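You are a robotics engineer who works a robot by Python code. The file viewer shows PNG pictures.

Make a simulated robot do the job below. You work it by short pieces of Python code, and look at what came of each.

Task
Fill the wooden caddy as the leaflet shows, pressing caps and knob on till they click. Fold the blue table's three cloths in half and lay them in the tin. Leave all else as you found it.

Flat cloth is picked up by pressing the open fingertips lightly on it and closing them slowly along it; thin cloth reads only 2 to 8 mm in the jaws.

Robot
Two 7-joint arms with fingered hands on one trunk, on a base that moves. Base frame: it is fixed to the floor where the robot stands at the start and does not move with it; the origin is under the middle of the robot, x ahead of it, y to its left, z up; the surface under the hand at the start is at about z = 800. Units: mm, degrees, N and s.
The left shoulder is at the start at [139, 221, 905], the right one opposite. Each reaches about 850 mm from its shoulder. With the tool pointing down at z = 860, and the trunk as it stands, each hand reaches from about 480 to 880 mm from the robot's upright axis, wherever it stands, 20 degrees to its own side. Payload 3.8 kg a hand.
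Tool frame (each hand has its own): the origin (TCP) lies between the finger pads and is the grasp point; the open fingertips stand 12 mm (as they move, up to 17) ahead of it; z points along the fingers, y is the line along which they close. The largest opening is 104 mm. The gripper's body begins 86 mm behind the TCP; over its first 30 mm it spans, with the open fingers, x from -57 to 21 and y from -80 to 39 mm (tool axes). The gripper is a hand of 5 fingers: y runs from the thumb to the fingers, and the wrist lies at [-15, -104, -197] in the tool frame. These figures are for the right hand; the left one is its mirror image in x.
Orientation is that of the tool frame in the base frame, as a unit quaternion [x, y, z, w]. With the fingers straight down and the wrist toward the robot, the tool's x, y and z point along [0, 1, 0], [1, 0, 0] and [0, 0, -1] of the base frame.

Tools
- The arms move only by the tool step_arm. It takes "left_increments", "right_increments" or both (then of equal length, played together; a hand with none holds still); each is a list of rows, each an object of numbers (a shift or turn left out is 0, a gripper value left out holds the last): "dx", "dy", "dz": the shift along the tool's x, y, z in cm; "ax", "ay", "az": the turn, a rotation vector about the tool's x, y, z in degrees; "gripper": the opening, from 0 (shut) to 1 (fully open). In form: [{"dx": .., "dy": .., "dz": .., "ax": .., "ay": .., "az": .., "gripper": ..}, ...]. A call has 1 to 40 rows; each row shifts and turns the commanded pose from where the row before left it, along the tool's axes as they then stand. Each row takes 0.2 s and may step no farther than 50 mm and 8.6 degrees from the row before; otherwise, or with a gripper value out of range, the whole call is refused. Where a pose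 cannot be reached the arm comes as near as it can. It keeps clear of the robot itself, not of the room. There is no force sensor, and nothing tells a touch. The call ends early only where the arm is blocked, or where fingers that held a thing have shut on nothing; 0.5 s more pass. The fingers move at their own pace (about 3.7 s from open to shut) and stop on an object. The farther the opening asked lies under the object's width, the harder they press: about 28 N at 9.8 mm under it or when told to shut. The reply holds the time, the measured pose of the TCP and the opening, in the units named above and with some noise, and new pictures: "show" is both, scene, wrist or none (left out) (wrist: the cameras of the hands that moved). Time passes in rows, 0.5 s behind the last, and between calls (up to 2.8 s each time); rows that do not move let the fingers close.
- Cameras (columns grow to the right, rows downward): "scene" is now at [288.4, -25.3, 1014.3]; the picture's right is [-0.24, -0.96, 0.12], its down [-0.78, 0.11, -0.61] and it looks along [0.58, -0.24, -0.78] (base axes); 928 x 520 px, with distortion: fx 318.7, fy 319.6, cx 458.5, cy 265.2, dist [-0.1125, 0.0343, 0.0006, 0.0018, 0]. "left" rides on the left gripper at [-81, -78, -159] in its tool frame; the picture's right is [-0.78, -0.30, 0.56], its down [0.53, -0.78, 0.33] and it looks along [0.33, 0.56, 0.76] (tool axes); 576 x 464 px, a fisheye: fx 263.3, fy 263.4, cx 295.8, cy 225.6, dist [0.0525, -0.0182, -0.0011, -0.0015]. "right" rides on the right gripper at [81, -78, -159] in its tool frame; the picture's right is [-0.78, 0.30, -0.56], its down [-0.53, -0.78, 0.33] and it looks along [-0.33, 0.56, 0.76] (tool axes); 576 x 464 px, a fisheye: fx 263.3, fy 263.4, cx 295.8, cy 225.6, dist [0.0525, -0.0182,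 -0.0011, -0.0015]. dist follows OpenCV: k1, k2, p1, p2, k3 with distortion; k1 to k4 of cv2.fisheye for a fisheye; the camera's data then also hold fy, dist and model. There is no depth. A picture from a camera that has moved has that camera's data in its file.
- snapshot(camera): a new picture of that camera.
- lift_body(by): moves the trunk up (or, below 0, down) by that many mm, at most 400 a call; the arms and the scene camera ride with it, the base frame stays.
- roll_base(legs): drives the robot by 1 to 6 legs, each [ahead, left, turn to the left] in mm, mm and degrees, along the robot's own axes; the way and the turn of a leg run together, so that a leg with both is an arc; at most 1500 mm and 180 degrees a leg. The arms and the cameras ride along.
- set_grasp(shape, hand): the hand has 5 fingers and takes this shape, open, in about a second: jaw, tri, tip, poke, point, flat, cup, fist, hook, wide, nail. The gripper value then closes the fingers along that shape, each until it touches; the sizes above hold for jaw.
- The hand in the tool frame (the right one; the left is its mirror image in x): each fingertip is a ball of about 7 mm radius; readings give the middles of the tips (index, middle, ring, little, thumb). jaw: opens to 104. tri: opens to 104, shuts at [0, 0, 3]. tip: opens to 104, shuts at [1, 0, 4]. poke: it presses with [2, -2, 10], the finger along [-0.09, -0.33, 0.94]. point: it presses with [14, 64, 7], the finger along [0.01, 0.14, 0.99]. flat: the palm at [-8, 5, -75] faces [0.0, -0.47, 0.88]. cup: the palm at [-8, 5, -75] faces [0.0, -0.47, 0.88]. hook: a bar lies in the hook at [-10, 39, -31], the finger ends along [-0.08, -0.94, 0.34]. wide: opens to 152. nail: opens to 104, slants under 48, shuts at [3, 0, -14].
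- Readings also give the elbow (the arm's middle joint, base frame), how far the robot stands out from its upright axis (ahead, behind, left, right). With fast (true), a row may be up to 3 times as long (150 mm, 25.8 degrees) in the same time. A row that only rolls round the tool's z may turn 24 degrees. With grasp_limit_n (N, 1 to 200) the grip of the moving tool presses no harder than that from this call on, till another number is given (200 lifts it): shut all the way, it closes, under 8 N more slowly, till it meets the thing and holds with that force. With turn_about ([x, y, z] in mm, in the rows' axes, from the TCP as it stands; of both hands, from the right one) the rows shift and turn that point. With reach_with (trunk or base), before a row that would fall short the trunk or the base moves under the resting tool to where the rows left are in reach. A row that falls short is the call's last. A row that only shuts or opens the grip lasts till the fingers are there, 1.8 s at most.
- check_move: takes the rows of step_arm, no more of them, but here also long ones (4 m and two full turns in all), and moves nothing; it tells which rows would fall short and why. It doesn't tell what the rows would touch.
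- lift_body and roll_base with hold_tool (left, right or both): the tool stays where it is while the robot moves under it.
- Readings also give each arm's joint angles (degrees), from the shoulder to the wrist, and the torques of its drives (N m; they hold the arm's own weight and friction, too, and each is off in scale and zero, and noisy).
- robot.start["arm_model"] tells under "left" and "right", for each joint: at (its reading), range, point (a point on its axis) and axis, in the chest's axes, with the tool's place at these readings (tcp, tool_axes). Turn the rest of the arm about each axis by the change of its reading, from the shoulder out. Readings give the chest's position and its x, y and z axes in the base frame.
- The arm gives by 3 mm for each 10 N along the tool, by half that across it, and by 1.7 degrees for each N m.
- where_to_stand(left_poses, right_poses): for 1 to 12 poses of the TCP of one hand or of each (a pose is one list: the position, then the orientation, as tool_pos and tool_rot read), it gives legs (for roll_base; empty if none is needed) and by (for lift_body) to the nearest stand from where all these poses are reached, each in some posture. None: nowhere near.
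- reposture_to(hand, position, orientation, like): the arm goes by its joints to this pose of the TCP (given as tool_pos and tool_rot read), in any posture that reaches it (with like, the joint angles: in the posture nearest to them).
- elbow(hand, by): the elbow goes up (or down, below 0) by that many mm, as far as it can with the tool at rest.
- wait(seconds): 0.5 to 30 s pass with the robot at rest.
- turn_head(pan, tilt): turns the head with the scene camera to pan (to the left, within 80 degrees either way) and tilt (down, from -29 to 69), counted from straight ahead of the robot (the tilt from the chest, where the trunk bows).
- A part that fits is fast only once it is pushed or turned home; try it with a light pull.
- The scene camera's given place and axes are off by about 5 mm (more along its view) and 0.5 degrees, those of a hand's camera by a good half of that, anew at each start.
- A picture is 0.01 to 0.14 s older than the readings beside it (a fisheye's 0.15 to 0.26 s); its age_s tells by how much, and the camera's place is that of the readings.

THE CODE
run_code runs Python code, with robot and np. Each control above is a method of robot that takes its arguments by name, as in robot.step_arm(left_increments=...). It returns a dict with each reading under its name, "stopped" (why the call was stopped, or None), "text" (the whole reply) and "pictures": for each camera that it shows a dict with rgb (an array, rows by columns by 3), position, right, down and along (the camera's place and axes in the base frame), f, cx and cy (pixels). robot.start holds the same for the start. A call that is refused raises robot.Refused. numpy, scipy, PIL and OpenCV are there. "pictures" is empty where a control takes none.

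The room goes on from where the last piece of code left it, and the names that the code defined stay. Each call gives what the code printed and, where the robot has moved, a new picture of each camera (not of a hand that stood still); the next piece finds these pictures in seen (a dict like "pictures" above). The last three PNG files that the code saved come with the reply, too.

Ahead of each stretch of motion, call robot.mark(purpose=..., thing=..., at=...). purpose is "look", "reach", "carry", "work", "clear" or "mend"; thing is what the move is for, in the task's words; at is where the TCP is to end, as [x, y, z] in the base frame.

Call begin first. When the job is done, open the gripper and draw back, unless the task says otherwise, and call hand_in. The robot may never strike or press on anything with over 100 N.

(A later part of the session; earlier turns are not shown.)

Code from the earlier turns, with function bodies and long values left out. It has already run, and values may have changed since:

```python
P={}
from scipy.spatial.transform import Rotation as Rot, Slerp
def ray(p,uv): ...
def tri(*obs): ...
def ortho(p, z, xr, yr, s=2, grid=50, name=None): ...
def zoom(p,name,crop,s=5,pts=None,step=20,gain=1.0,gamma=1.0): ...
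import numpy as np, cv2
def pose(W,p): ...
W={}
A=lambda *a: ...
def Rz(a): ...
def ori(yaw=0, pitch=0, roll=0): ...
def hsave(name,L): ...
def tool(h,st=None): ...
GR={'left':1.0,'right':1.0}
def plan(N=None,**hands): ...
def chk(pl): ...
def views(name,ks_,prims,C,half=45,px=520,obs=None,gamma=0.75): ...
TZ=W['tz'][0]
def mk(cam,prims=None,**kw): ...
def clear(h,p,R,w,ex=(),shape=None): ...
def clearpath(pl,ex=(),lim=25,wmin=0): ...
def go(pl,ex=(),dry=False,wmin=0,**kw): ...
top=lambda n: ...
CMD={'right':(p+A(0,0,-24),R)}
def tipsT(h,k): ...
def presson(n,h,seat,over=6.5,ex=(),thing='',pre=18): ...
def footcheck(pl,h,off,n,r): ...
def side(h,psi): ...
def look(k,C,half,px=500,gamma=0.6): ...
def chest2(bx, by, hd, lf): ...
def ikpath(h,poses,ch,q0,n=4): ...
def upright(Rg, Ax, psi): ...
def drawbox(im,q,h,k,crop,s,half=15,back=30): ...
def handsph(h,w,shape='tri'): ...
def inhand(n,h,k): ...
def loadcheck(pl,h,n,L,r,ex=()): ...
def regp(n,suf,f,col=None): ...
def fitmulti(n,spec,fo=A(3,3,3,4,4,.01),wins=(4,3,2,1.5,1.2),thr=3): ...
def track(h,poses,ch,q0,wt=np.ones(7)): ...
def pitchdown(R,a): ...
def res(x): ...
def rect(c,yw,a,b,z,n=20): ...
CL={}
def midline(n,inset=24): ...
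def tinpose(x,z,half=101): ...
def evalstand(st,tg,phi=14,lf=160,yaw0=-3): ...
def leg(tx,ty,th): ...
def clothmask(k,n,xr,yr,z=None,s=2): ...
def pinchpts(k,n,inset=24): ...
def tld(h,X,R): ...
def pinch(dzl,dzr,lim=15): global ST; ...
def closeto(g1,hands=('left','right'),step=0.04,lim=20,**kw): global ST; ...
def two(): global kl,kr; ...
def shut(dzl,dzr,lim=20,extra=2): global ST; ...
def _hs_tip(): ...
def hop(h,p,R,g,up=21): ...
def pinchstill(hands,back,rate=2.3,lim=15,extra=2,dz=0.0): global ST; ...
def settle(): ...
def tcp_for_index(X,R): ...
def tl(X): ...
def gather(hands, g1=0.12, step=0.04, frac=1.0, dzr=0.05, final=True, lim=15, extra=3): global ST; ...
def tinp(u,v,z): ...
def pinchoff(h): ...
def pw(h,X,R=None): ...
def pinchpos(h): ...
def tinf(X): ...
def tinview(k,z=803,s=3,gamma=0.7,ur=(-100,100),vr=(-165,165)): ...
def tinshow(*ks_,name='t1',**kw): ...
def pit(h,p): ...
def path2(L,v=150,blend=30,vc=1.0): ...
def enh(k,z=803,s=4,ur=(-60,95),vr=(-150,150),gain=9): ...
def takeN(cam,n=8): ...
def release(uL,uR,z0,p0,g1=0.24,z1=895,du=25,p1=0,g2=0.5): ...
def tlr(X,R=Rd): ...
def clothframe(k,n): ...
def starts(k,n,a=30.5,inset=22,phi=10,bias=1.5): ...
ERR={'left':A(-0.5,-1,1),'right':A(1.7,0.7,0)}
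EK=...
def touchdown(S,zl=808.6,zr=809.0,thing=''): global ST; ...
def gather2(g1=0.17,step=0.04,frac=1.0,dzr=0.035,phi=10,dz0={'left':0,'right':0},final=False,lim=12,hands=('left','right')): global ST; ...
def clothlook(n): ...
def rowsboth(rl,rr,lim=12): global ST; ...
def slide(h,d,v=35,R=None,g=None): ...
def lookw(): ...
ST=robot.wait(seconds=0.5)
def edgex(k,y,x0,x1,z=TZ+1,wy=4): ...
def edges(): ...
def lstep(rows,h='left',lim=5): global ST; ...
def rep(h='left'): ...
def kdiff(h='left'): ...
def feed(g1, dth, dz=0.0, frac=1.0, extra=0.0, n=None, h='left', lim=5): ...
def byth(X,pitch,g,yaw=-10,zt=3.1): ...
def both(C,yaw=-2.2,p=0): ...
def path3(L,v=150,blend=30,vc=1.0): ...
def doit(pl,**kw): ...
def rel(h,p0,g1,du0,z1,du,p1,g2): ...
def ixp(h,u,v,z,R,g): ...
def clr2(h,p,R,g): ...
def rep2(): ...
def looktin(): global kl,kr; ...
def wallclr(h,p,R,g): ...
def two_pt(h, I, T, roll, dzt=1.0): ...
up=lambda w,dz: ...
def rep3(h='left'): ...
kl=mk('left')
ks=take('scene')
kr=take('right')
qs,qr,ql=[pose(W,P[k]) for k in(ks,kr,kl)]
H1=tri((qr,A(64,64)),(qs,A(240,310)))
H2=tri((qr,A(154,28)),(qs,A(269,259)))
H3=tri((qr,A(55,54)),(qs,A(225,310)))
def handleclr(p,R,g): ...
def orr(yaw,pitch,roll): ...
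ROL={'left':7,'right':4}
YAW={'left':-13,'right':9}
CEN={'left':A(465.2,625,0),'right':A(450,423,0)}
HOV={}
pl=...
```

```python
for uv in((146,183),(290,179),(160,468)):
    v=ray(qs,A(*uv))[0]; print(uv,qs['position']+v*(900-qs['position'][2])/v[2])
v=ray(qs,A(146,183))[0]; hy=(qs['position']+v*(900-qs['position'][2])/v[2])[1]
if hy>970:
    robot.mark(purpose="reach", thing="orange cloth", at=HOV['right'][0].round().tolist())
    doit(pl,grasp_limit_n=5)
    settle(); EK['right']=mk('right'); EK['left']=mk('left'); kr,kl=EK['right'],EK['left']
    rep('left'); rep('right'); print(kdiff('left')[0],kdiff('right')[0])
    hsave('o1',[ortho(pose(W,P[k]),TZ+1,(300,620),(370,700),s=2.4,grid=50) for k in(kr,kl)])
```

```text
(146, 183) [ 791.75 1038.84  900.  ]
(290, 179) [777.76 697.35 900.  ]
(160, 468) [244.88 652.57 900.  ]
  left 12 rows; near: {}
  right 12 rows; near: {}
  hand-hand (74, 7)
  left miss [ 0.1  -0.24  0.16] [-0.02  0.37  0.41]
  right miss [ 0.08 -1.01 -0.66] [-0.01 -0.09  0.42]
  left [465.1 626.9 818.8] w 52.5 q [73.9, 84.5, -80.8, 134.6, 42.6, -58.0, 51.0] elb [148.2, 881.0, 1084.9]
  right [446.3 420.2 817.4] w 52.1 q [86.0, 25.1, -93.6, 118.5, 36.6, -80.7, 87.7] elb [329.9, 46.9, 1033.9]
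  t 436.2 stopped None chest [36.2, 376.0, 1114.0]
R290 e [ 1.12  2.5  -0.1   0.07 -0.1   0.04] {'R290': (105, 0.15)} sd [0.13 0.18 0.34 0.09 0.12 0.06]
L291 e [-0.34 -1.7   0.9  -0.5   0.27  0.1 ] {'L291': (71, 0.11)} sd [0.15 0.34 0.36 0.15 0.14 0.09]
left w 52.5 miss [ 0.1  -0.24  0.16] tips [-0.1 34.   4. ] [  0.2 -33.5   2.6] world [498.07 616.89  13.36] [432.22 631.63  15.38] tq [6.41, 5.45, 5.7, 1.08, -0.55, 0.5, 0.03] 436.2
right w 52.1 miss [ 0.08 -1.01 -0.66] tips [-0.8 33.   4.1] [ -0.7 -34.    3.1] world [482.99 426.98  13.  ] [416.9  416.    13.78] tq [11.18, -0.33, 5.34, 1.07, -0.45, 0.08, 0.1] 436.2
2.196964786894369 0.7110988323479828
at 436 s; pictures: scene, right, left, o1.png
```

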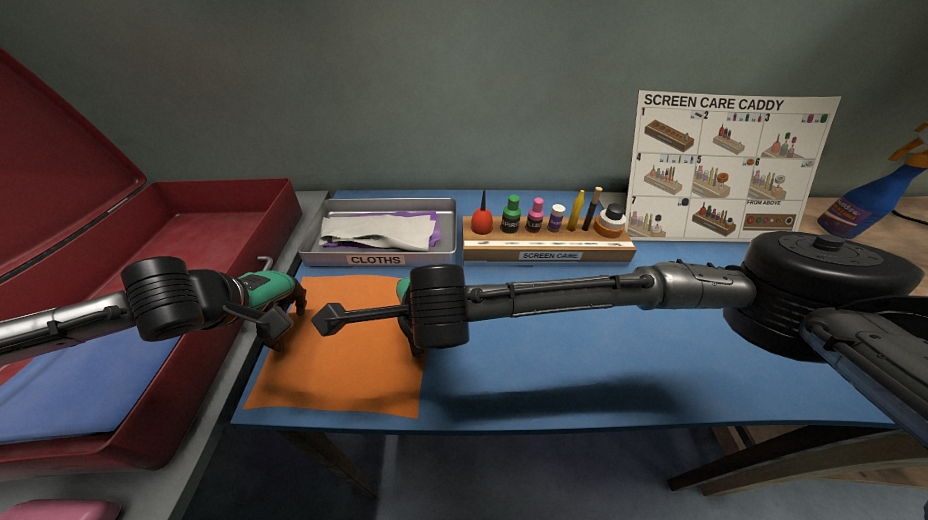

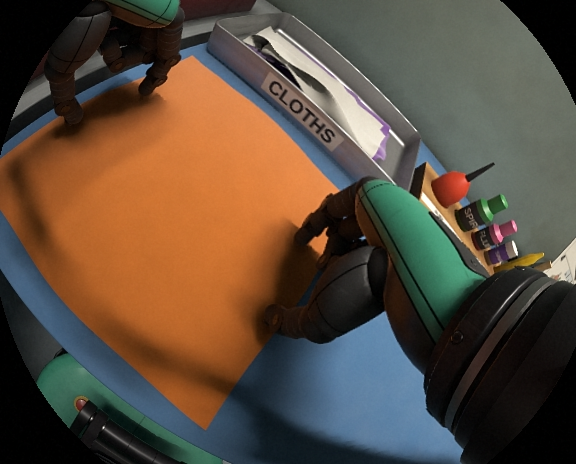

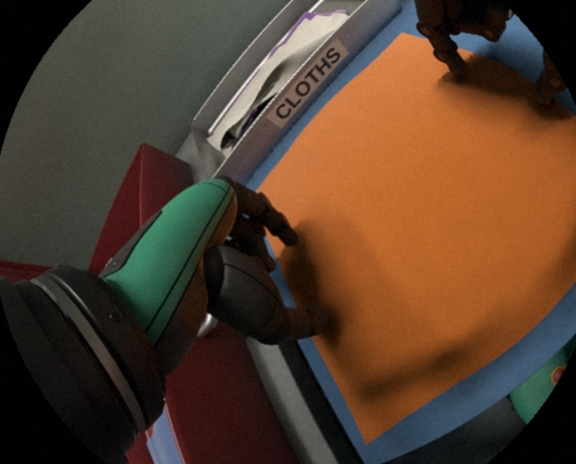

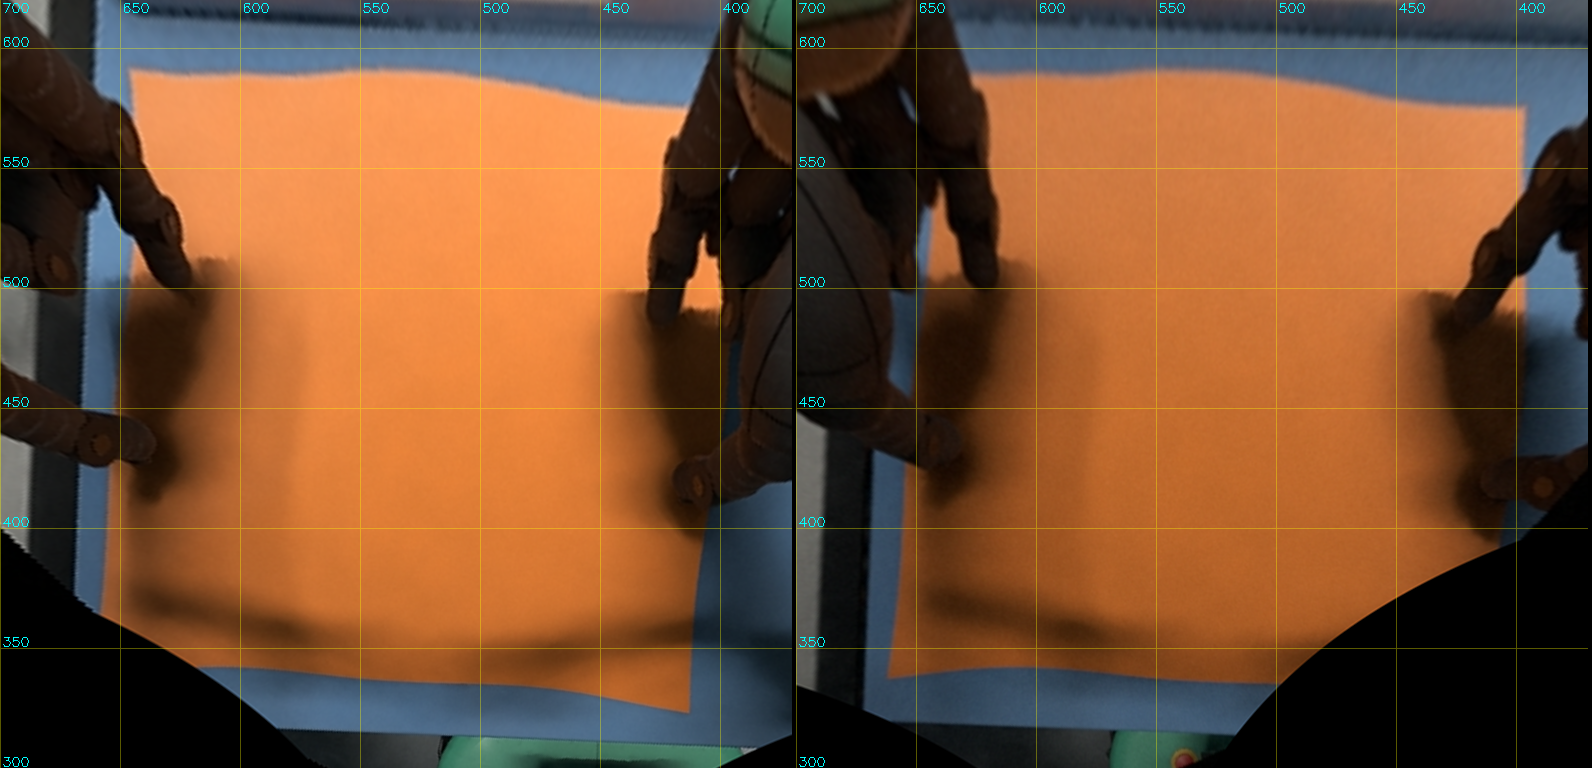

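```python
T={}
pc,Rc=CMD['left']; Rn=Rc@Rot.from_rotvec(np.radians([-0.9,0,0])).as_matrix(); T['left']=(pc+A(0,0,-8.3-0.53),Rn,0.5)
pc,Rc=CMD['right']; Rn=Rz(-5)@Rc; T['right']=(pc+A(0.3,5.5,-8.2),Rn,0.5)
pl=plan(**{h:dict(wps=[(T[h][0]+A(0,0,4),T[h][1],0.5),T[h]],blend=1,v=[25,12],start=CMD[h]) for h in T})
robot.mark(purpose="reach", thing="orange cloth", at=T['right'][0].round().tolist())
doit(pl)
def reps():
    for h in('left','right'): rep(h); print('   K-i',kdiff(h)[0].round(2))
def looko():
    settle(); two()
    hsave('o1',[ortho(pose(W,P[k]),TZ+1,(310,610),(370,690),s=2.5,grid=50) for k in(kr,kl)])
    views('v1',[kl,kr],[],tool('right')[0]*A(1,1,0)+A(4,0,TZ+10),half=50,px=600); views('v2',[kr,kl],[],tool('left')[0]*A(1,1,0)+A(0,0,TZ+10),half=50,px=600)
    print('left near',edgex(kl,632,325,400),'far',edgex(kr,617,530,602),'| right near',edgex(kr,425,316,390),'far',edgex(kl,428,520,592))
reps()
settle(); two(); print('left near',edgex(kl,632,325,400),'far',edgex(kr,617,530,602),'| right near',edgex(kr,425,316,390),'far',edgex(kl,428,520,592))
```

```text
left 6 rows; near: {}
  right 6 rows; near: {}
  hand-hand (66, 2)
  left miss [ 0.1  -0.44  1.39] [0.15 0.35 0.47]
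  right miss [-0.62 -0.81  0.34] [-0.11 -0.    0.54]
  left [465.1 626.7 811.2] w 52.1 q [72.6, 84.4, -81.5, 134.5, 39.7, -56.8, 52.5] elb [148.0, 880.8, 1084.1]
  right [445.9 425.9 810.2] w 52.1 q [84.5, 22.2, -93.7, 116.6, 35.1, -84.4, 92.3] elb [333.1, 61.0, 1025.9]
  t 437.9 stopped None chest [35.8, 376.0, 1114.1]
left w 52.1 miss [ 0.1  -0.44  1.39] tips [-0.1 34.   4. ] [  0.2 -33.5   2.6] world [498.17 616.66   6.28] [432.3  631.45   7.27] tq [5.76, 5.26, 4.68, 1.05, -0.28, 0.31, 0.0] 437.9
   K-i 0.86
right w 52.1 miss [-0.62 -0.81  0.34] tips [-0.8 33.   4.1] [ -0.7 -34.    3.1] world [482.82 429.64   5.75] [416.03 424.31   6.64] tq [10.06, 0.11, 4.73, 1.07, -0.3, -0.01, 0.0] 437.9
   K-i 0.86
left near 341.0 far 588.8 | right near 324.8 far 575.8
at 438 s; pictures: scene, right, left
```

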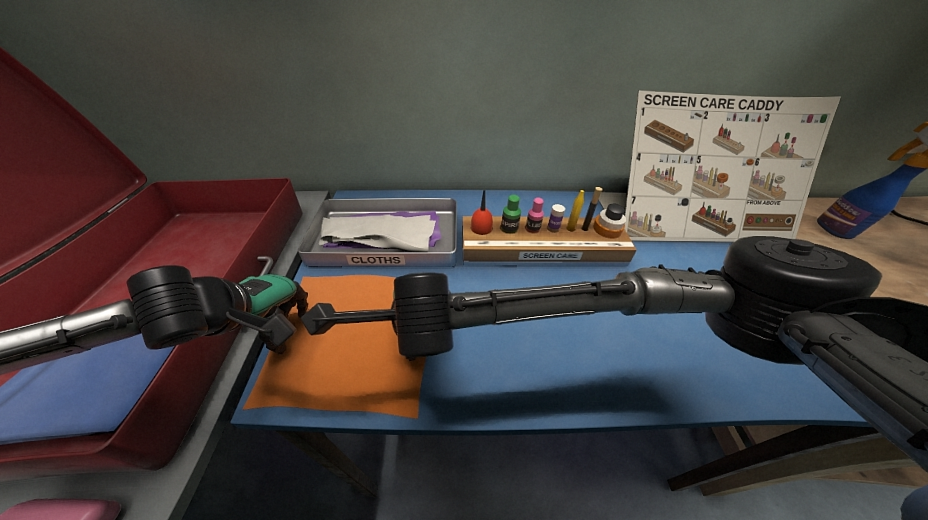

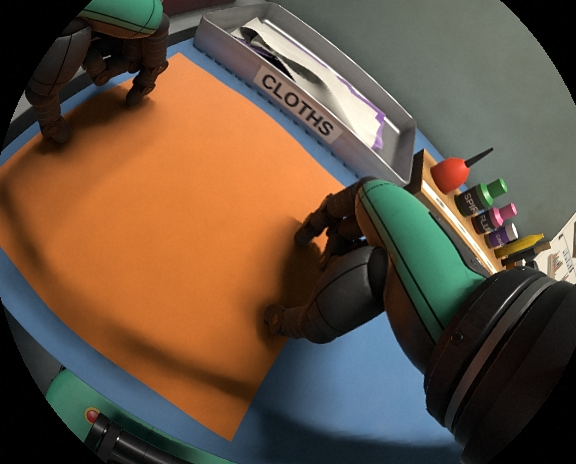

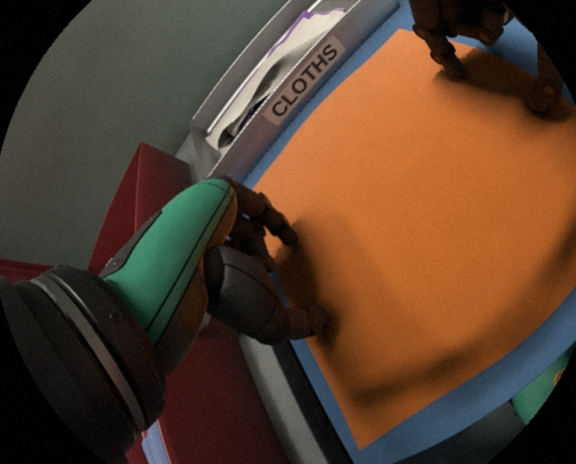

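```python
def feed2(g1,prm,n=None,lim=5,tail=()):
    # prm[h]=(pitch up about the index, extra press, forward shift of the hand)
    global ST
    g0=GR['left']; n=n or max(1,int(np.ceil((g0-g1)/0.036))); RW={}
    for h,(dth,dz,sh) in prm.items():
        yi=ST[h+'_fingertips'][0][1]; R=CMD[h][1]; rows=[]; g0=GR[h]
        fw=Rz(-3.3)@A(1,0,0)
        for i in range(n):
            f=(0.5 if n>1 else 1.0) if i<2 else 0; th=dth*f
            d=R.T@(fw*sh/n+A(0,0,-(yi*np.radians(th)+dz*f+0.001)))/10
            rows.append({'gripper':round(g0-(g0-g1)*(i+1)/n,4),'ax':-th,'dx':d[0],'dy':d[1],'dz':d[2]})
        RW[h]=rows+list(tail)
    ST=robot.step_arm(**{h+'_increments':RW[h] for h in RW},grasp_limit_n=lim)
    for h,rows in RW.items():
        GR[h]=[r['gripper'] for r in rows if 'gripper' in r][-1]; p,R=CMD[h]
        for r in rows:
            p=p+R@A(r.get('dx',0),r.get('dy',0),r.get('dz',0))*10; R=R@Rot.from_rotvec(np.radians([r.get('ax',0),0,0])).as_matrix()
        CMD[h]=(p,R)
    reps()
    if ST['stopped']:
        print('STOP',ST['stopped'])
        for h in RW: CMD[h]=tool(h)
feed2(0.425,{'left':(0.4,0.3,0),'right':(0.7,0.4,0)},n=2)
looko()
```

```text
left w 43.8 miss [-0.6  -0.54  2.03] tips [-0.1 27.   3.2] [ -0.1 -28.6   2.6] world [490.64 617.95   7.31] [436.35 629.97   7.2 ] tq [4.86, 5.26, 4.14, 0.78, -0.35, 0.25, 0.02] 438.7
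   K-i -0.36
right w 42.3 miss [-1.82 -0.81  1.65] tips [-0.2 27.1  3.6] [ -0.6 -30.9   3.6] world [475.74 429.61   7.03] [417.93 424.84   6.41] tq [9.72, 0.58, 3.93, 0.21, -0.3, -0.03, -0.08] 438.7
   K-i -0.82
left near 341.8 far 590.5 | right near 327.8 far 576.5
at 439 s; pictures: scene, right, left, o1.png, v1.png, v2.png
```

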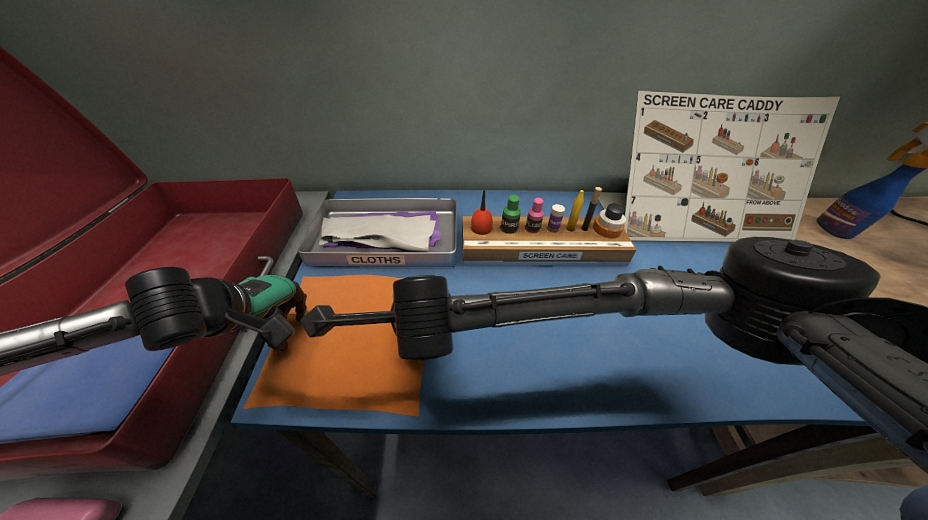

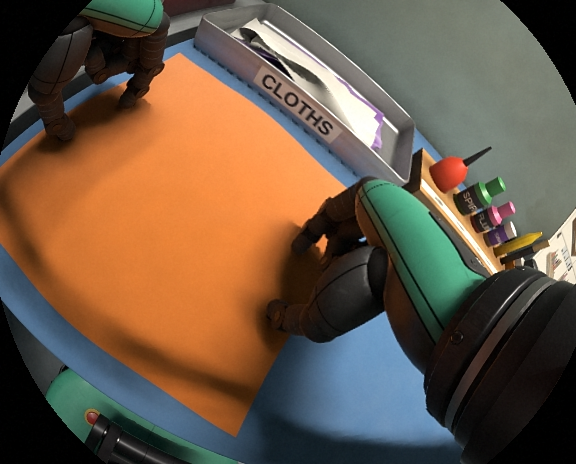

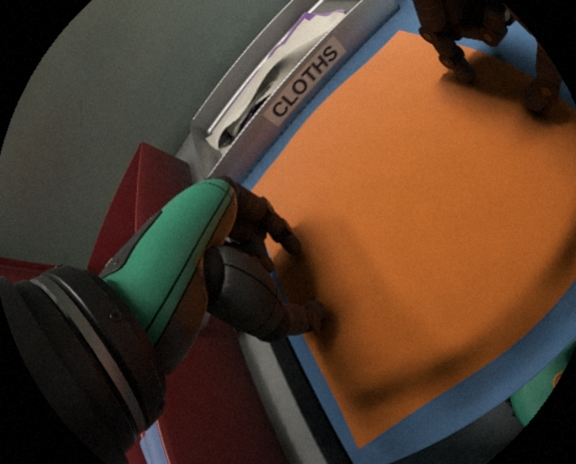

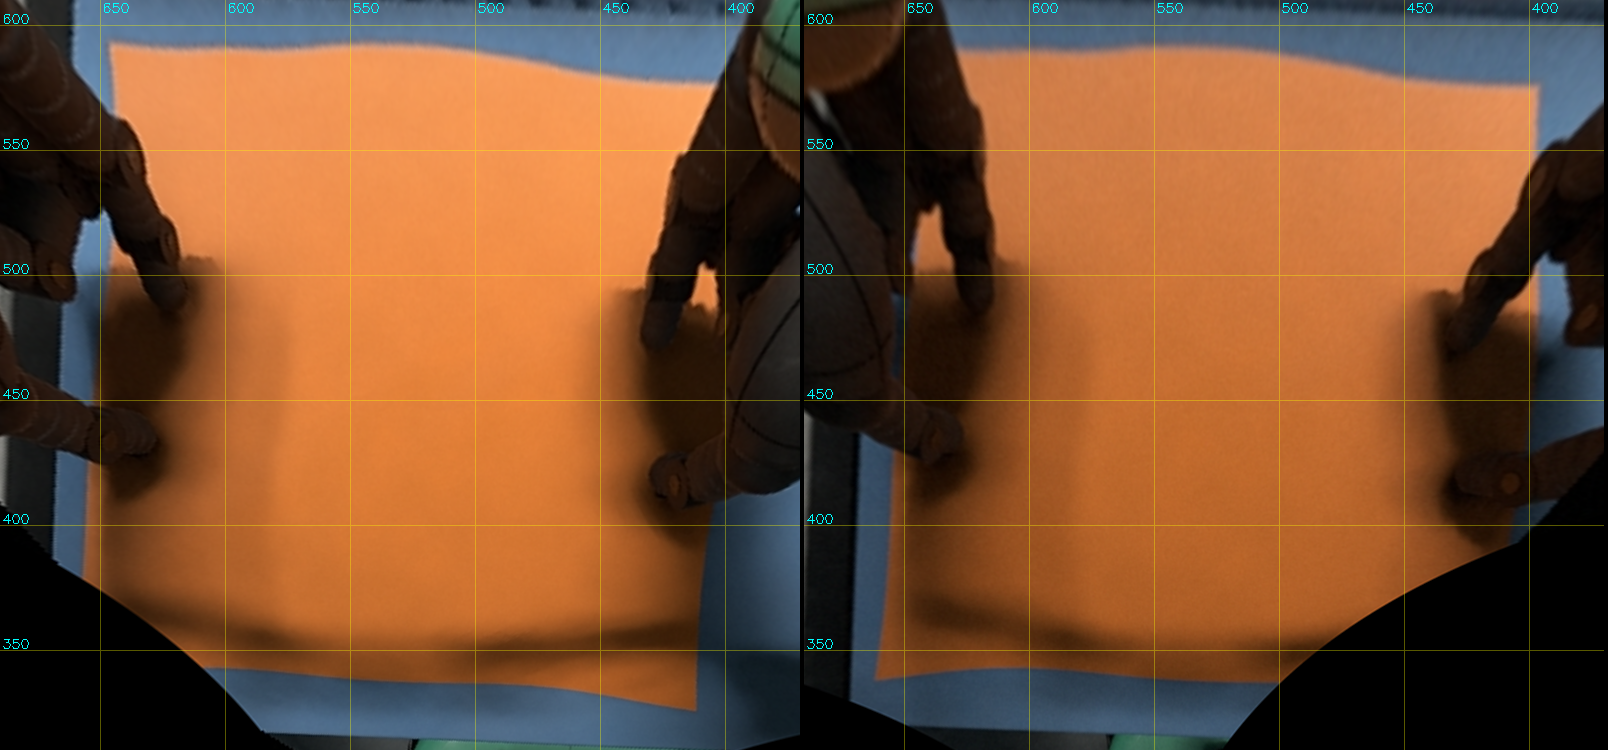

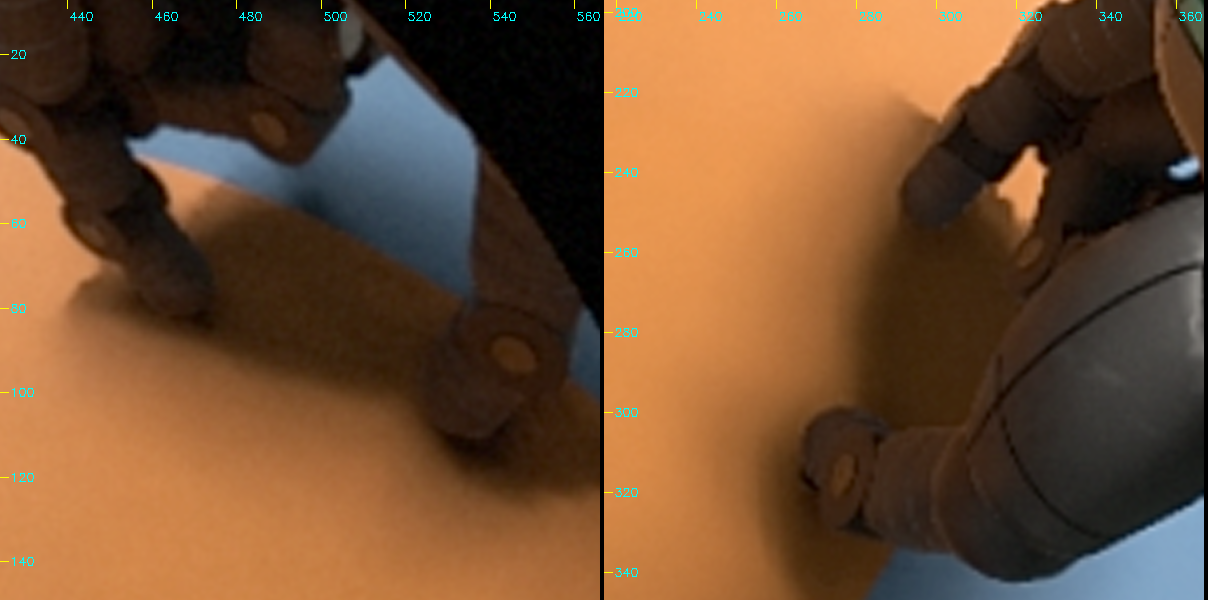

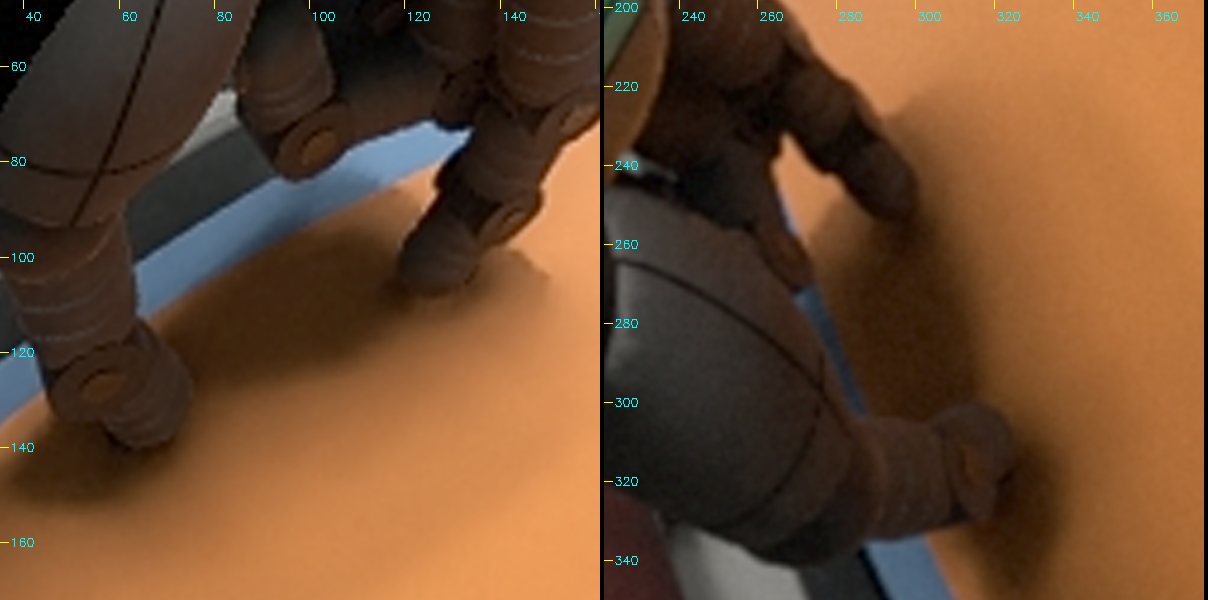

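```python
def rows2(RW,lim=5,quiet=False):
    global ST
    ST=robot.step_arm(**{h+'_increments':RW[h] for h in RW},grasp_limit_n=lim)
    for h,rows in RW.items():
        gs=[r['gripper'] for r in rows if 'gripper' in r]
        if gs: GR[h]=gs[-1]
        p,R=CMD[h]
        for r in rows:
            p=p+R@A(r.get('dx',0),r.get('dy',0),r.get('dz',0))*10; R=R@Rot.from_rotvec(np.radians([r.get('ax',0),0,0])).as_matrix()
        CMD[h]=(p,R)
    if ST['stopped']:
        print('STOP',ST['stopped'])
        for h in RW: CMD[h]=tool(h)
    if not quiet: reps()
def wrow(h,sh=0,dz=0,th=0,g=None,piv=0):
    # shift along the cloth, press down by dz, pitch up by th about the point piv on the closing line
    d=CMD[h][1].T@(Rz(-3.3)@A(sh,0,0)+A(0,0,-(piv*np.radians(th)+dz+0.001)))/10; r={'dx':d[0],'dy':d[1],'dz':d[2],'ax':-th}
    if g is not None: r['gripper']=round(g,4)
    return r
robot.mark(purpose="mend", thing="orange cloth", at=CMD['right'][0].round().tolist())
rows2({'left':[wrow('left',3.4,-0.5,0,0.47),wrow('left'),wrow('left',0,0,-0.6,None,-32)],
       'right':[wrow('right',3.8,-0.7,0,0.515),wrow('right'),wrow('right',0,0,-0.9,None,-34)]})
settle(); two(); print('left near',edgex(kl,632,325,400),'far',edgex(kr,617,530,602),'| right near',edgex(kr,425,316,390),'far',edgex(kl,428,520,592))
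```

```text
left w 49.3 miss [ 0.3  -0.85  2.47] tips [-0.7 31.3  4.2] [ -0.3 -33.6   3.2] world [499.03 616.04   6.81] [435.73 630.43   7.21] tq [4.83, 6.17, 3.72, 0.99, -0.32, 0.25, 0.02] 439.8
   K-i 0.2
right w 54.6 miss [-0.62 -0.49  1.09] tips [-0.5 34.3  3.9] [  0.4 -36.1   3.5] world [487.89 429.94   5.96] [417.62 425.56   6.51] tq [9.51, -0.33, 4.05, 0.92, -0.34, -0.08, 0.03] 439.8
   K-i 0.58
left near 341.2 far 589.0 | right near 327.2 far 576.2
at 440 s; pictures: scene, right, left
```

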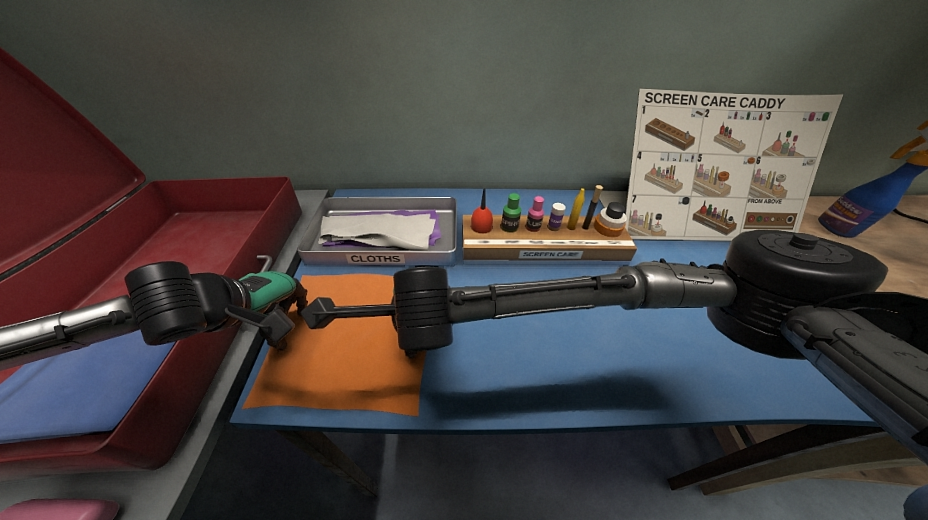

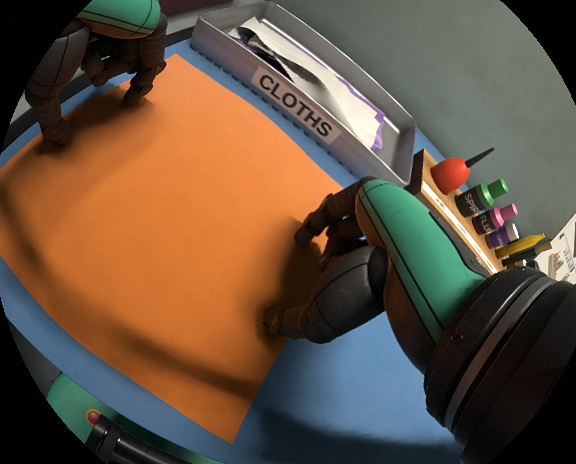

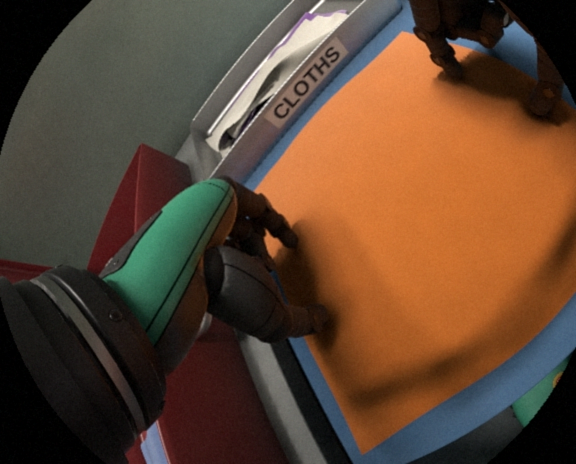

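```python
robot.mark(purpose="reach", thing="orange cloth", at=CMD['right'][0].round().tolist())
rows2({'left':[wrow('left',0,-0.8,-1.0,None,-33)],'right':[wrow('right',0,-0.3,-0.7,None,-35)]})
rows2({h:[wrow(h,0,0.1,0,GR[h]-0.035),wrow(h,0,0.1,0,GR[h]-0.07)] for h in('left','right')})
looko()
```

```text
left w 49.3 miss [-0.1  -0.95  1.54] tips [-0.7 31.3  4.2] [ -0.3 -33.6   3.2] world [498.5  615.93   5.55] [435.25 630.43   7.09] tq [5.24, 7.18, 4.58, 0.84, -0.4, 0.19, -0.04] 440.5
   K-i 1.69
right w 54.2 miss [-1.02 -0.39  0.91] tips [-0.8 34.4  2.8] [ -0.2 -35.1   3.1] world [487.57 429.59   6.31] [418.21 425.2    6.92] tq [9.81, 0.09, 4.48, 0.68, -0.38, 0.01, -0.06] 440.5
   K-i 0.87
left w 43.4 miss [ 0.1  -0.65  1.95] tips [ 0.4 28.8  4.1] [ -0.3 -29.1   2.9] world [496.53 617.82   6.16] [439.86 629.72   7.39] tq [5.28, 5.69, 4.21, 1.04, -0.22, 0.09, 0.0] 441.6
   K-i 1.28
right w 38.8 miss [-1.02 -0.29  1.02] tips [-0.1 23.6  2.7] [  0.2 -27.9   3. ] world [476.76 429.67   6.57] [425.38 426.14   6.79] tq [9.98, 0.09, 4.37, 0.76, -0.32, -0.11, 0.02] 441.6
   K-i 0.41
left near 341.0 far 588.8 | right near 337.8 far 570.8
at 442 s; pictures: scene, right, left, o1.png, v1.png, v2.png
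```

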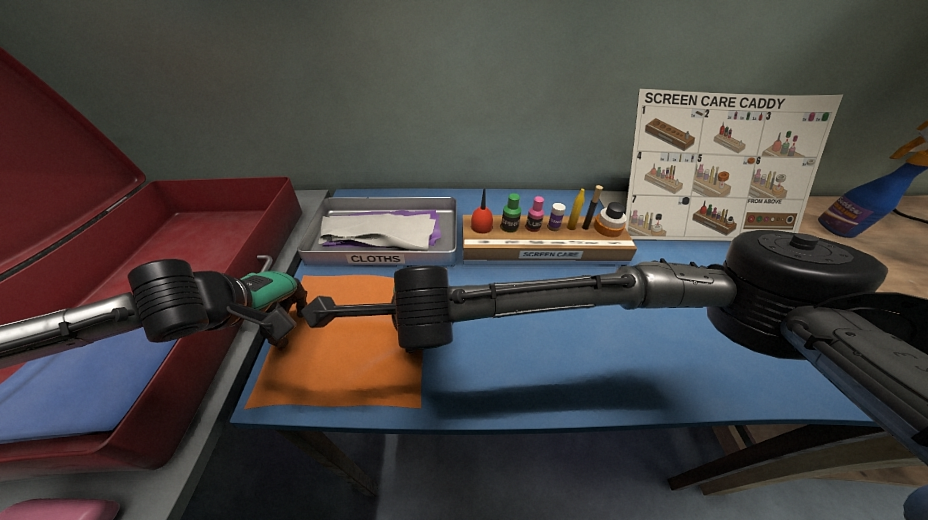

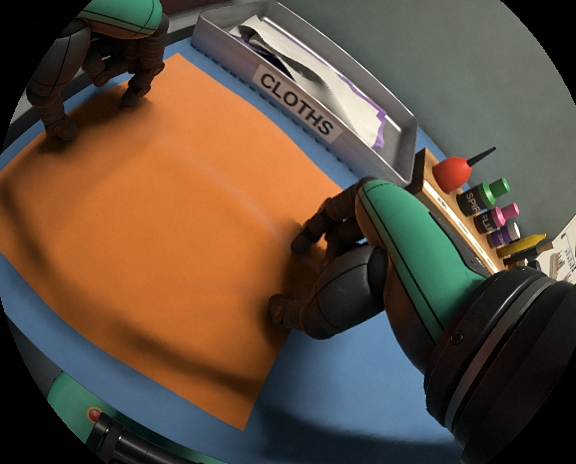

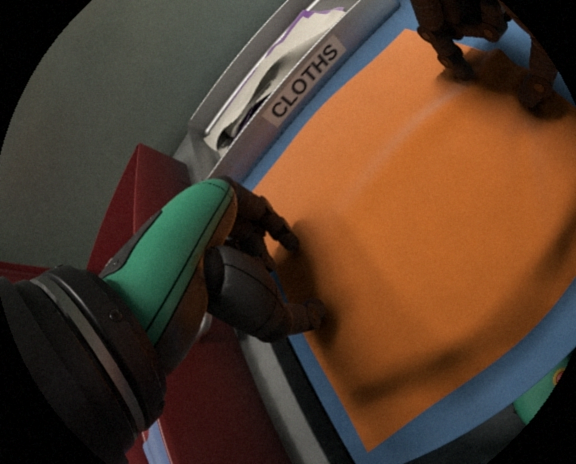

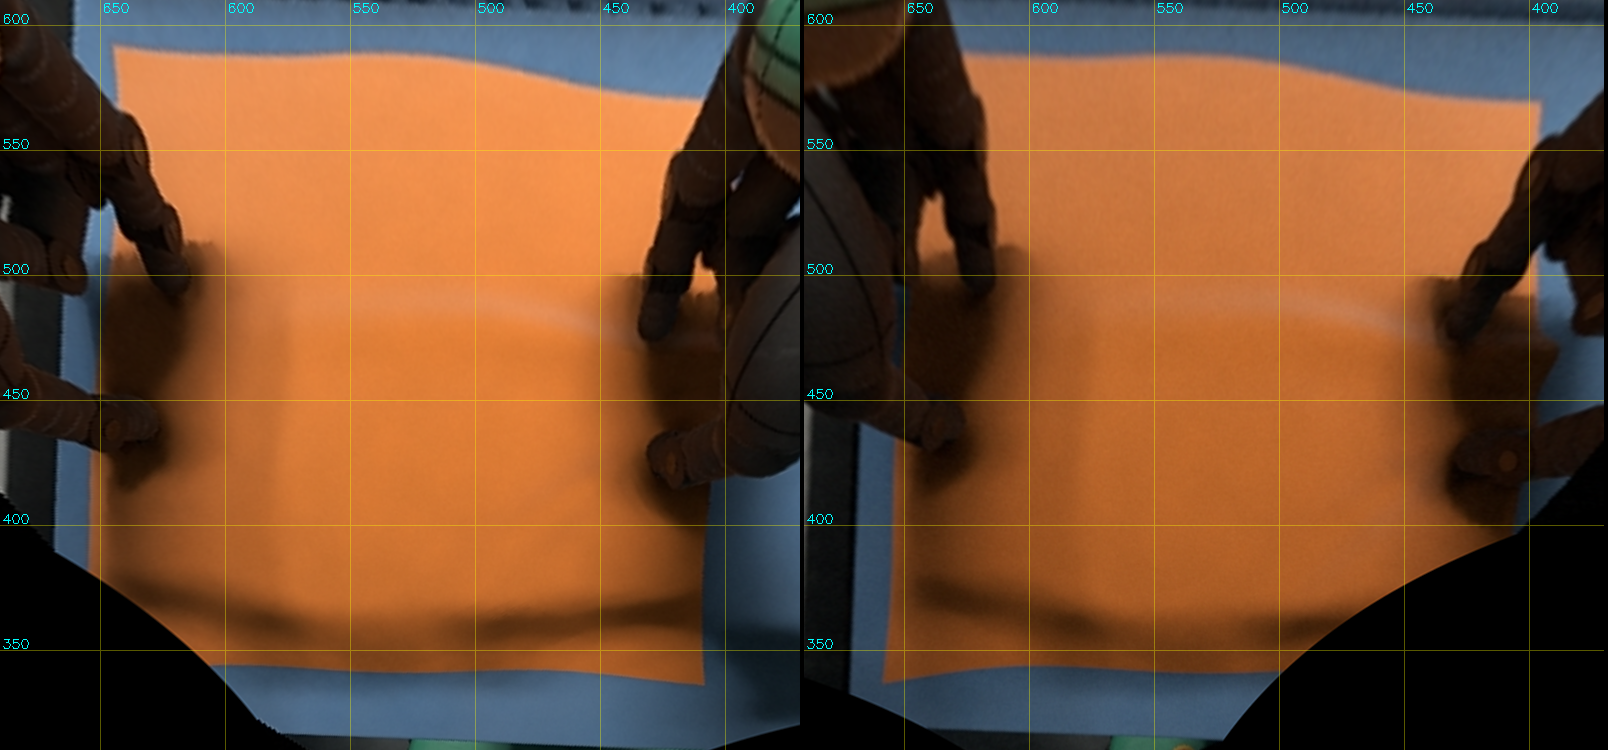

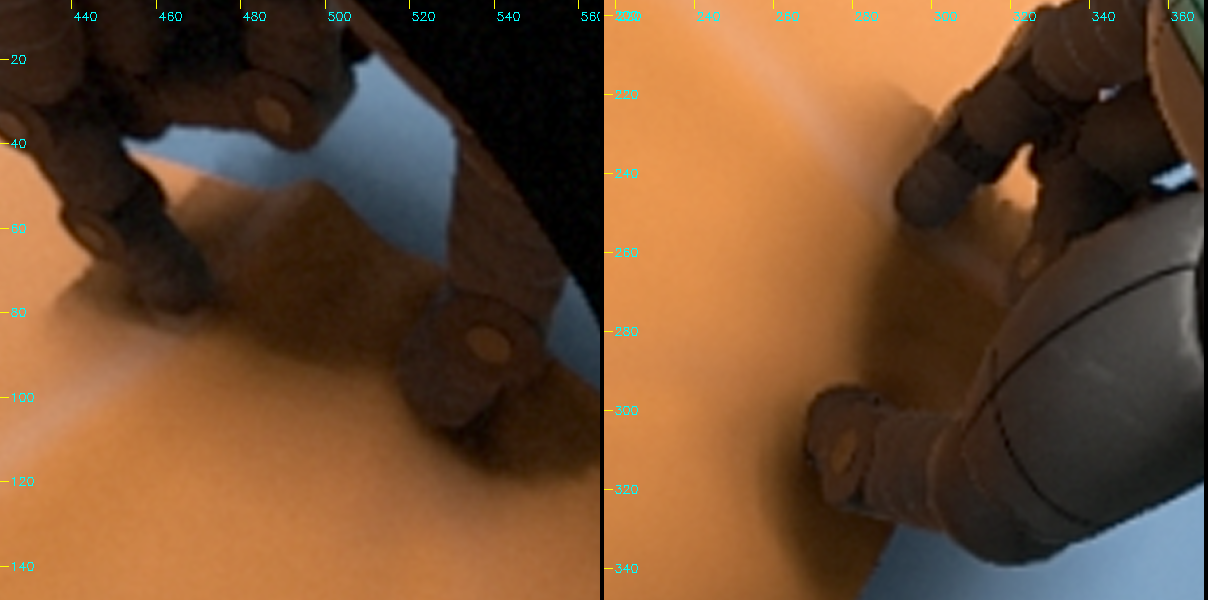

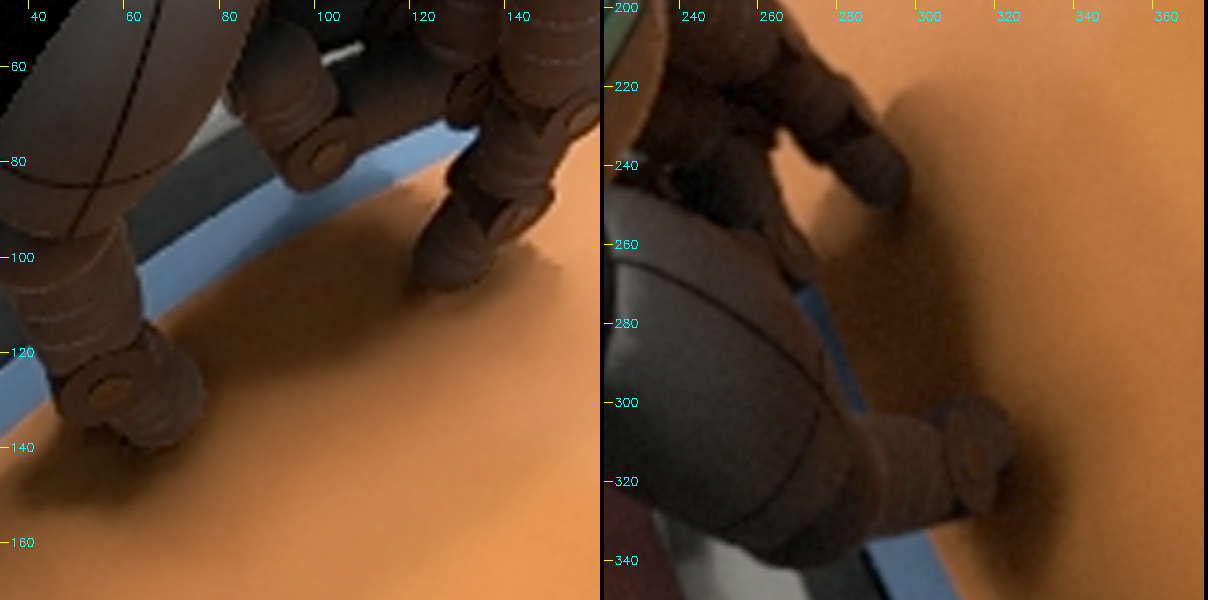

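```python
h='left'; pc,Rc=CMD[h]
Rn=Rot.from_rotvec(Rc[:,1]*np.radians(-5.5)).as_matrix()@Rc@Rot.from_rotvec(np.radians([-0.5,0,0])).as_matrix()
mid=pc+Rc@A(0,0,3.6); pn=mid+A(-3.0,-0.5,0.6)-Rn@A(0,0,3.6)
print(Rn[:,2],handleclr(pn,Rn,0.56),handleclr(pn+A(25,-2,0),Rn,0.2))
pl=plan(left=dict(wps=[(pc+A(0,0,6),Rc,GR[h]),(pn+A(0,0,6),Rn,0.565),(pn,Rn,0.565)],v=[25,25,12],blend=[1.5,1.5],start=CMD[h]))
if handleclr(pn+A(25,-2,0),Rn,0.2)[0]>6:
    robot.mark(purpose="mend", thing="orange cloth", at=pn.round().tolist())
    doit(pl); reps()
    settle(); two(); print('left near',edgex(kl,632,325,400),'far',edgex(kr,617,530,602),'| right near',edgex(kr,425,316,390),'far',edgex(kl,428,520,592))
```

```text
[ 0.01  0.02 -1.  ] (13.1, 'little') (13.0, 'little')
  left 9 rows; near: {}
  hand-hand (42, 1)
  left miss [ 0.26 -0.29  0.92] [0.17 0.19 0.31]
  left [465.7 626.5 811. ] w 57.0 q [72.4, 86.6, -80.4, 132.8, 46.4, -51.0, 49.9] elb [138.9, 884.0, 1086.9]
  t 444.2 stopped None chest [36.5, 376.5, 1112.3]
left w 57.0 miss [ 0.26 -0.29  0.92] tips [ 0.3 36.1  4. ] [  0.  -36.8   3.4] world [500.7  615.77   5.87] [429.48 631.33   6.68] tq [5.17, 5.03, 4.66, 1.48, -0.25, 0.54, 0.05] 444.2
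   K-i 0.87
right w 39.5 miss [-1.32 -0.29  1.02] tips [-0.1 23.6  2.7] [ -0.3 -26.6   2.5] world [476.46 429.67   6.57] [426.42 425.7    7.24] tq [9.95, 0.06, 4.53, 0.67, -0.42, 0.01, 0.04] 444.2
   K-i 0.86
left near 341.0 far 588.2 | right near 337.5 far 571.2
at 444 s; pictures: scene, left
```

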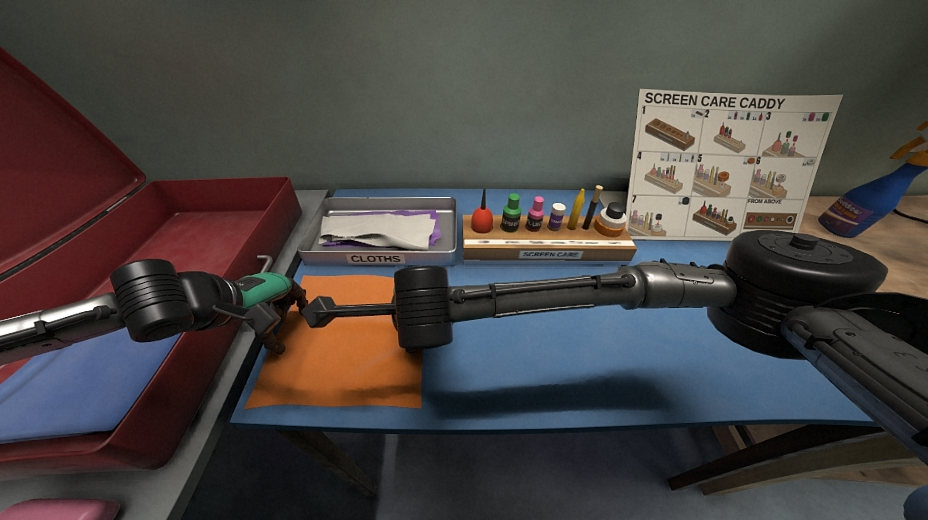

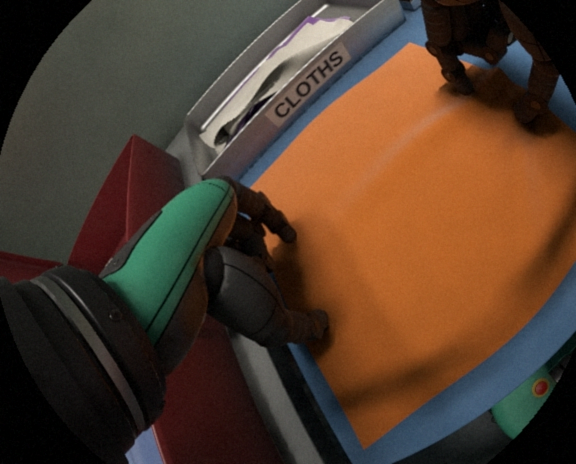

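```python
robot.mark(purpose="reach", thing="orange cloth", at=(CMD['right'][0]+A(15,0,0)).round().tolist())
rows2({'left':[wrow('left',2.2,0.1*(i<2),0,GR['left']-0.035*(i+1)) for i in range(3)],'right':[wrow('right',1.9,0,0,GR['right']-0.035*(i+1)) for i in range(3)]})
looko()
```

```text
left w 39.9 miss [ 0.07 -0.91  0.72] tips [-0.8 25.4  3.2] [ -1.  -24.5   3.3] world [496.42 615.95   6.37] [447.69 626.69   6.26] tq [5.58, 6.94, 5.12, 1.1, -0.34, 0.31, -0.08] 445.3
   K-i -0.11
right w 32.9 miss [-1.91 -0.96  0.72] tips [ 0.9 19.3  3. ] [  0.6 -23.4   2.1] world [477.16 429.36   5.93] [434.63 425.8    7.52] tq [10.31, 0.58, 4.63, 0.24, -0.71, -0.06, 0.02] 445.3
   K-i 1.92
left near 347.0 far 589.0 | right near 347.0 far 568.0
at 445 s; pictures: scene, right, left, o1.png, v1.png, v2.png
```

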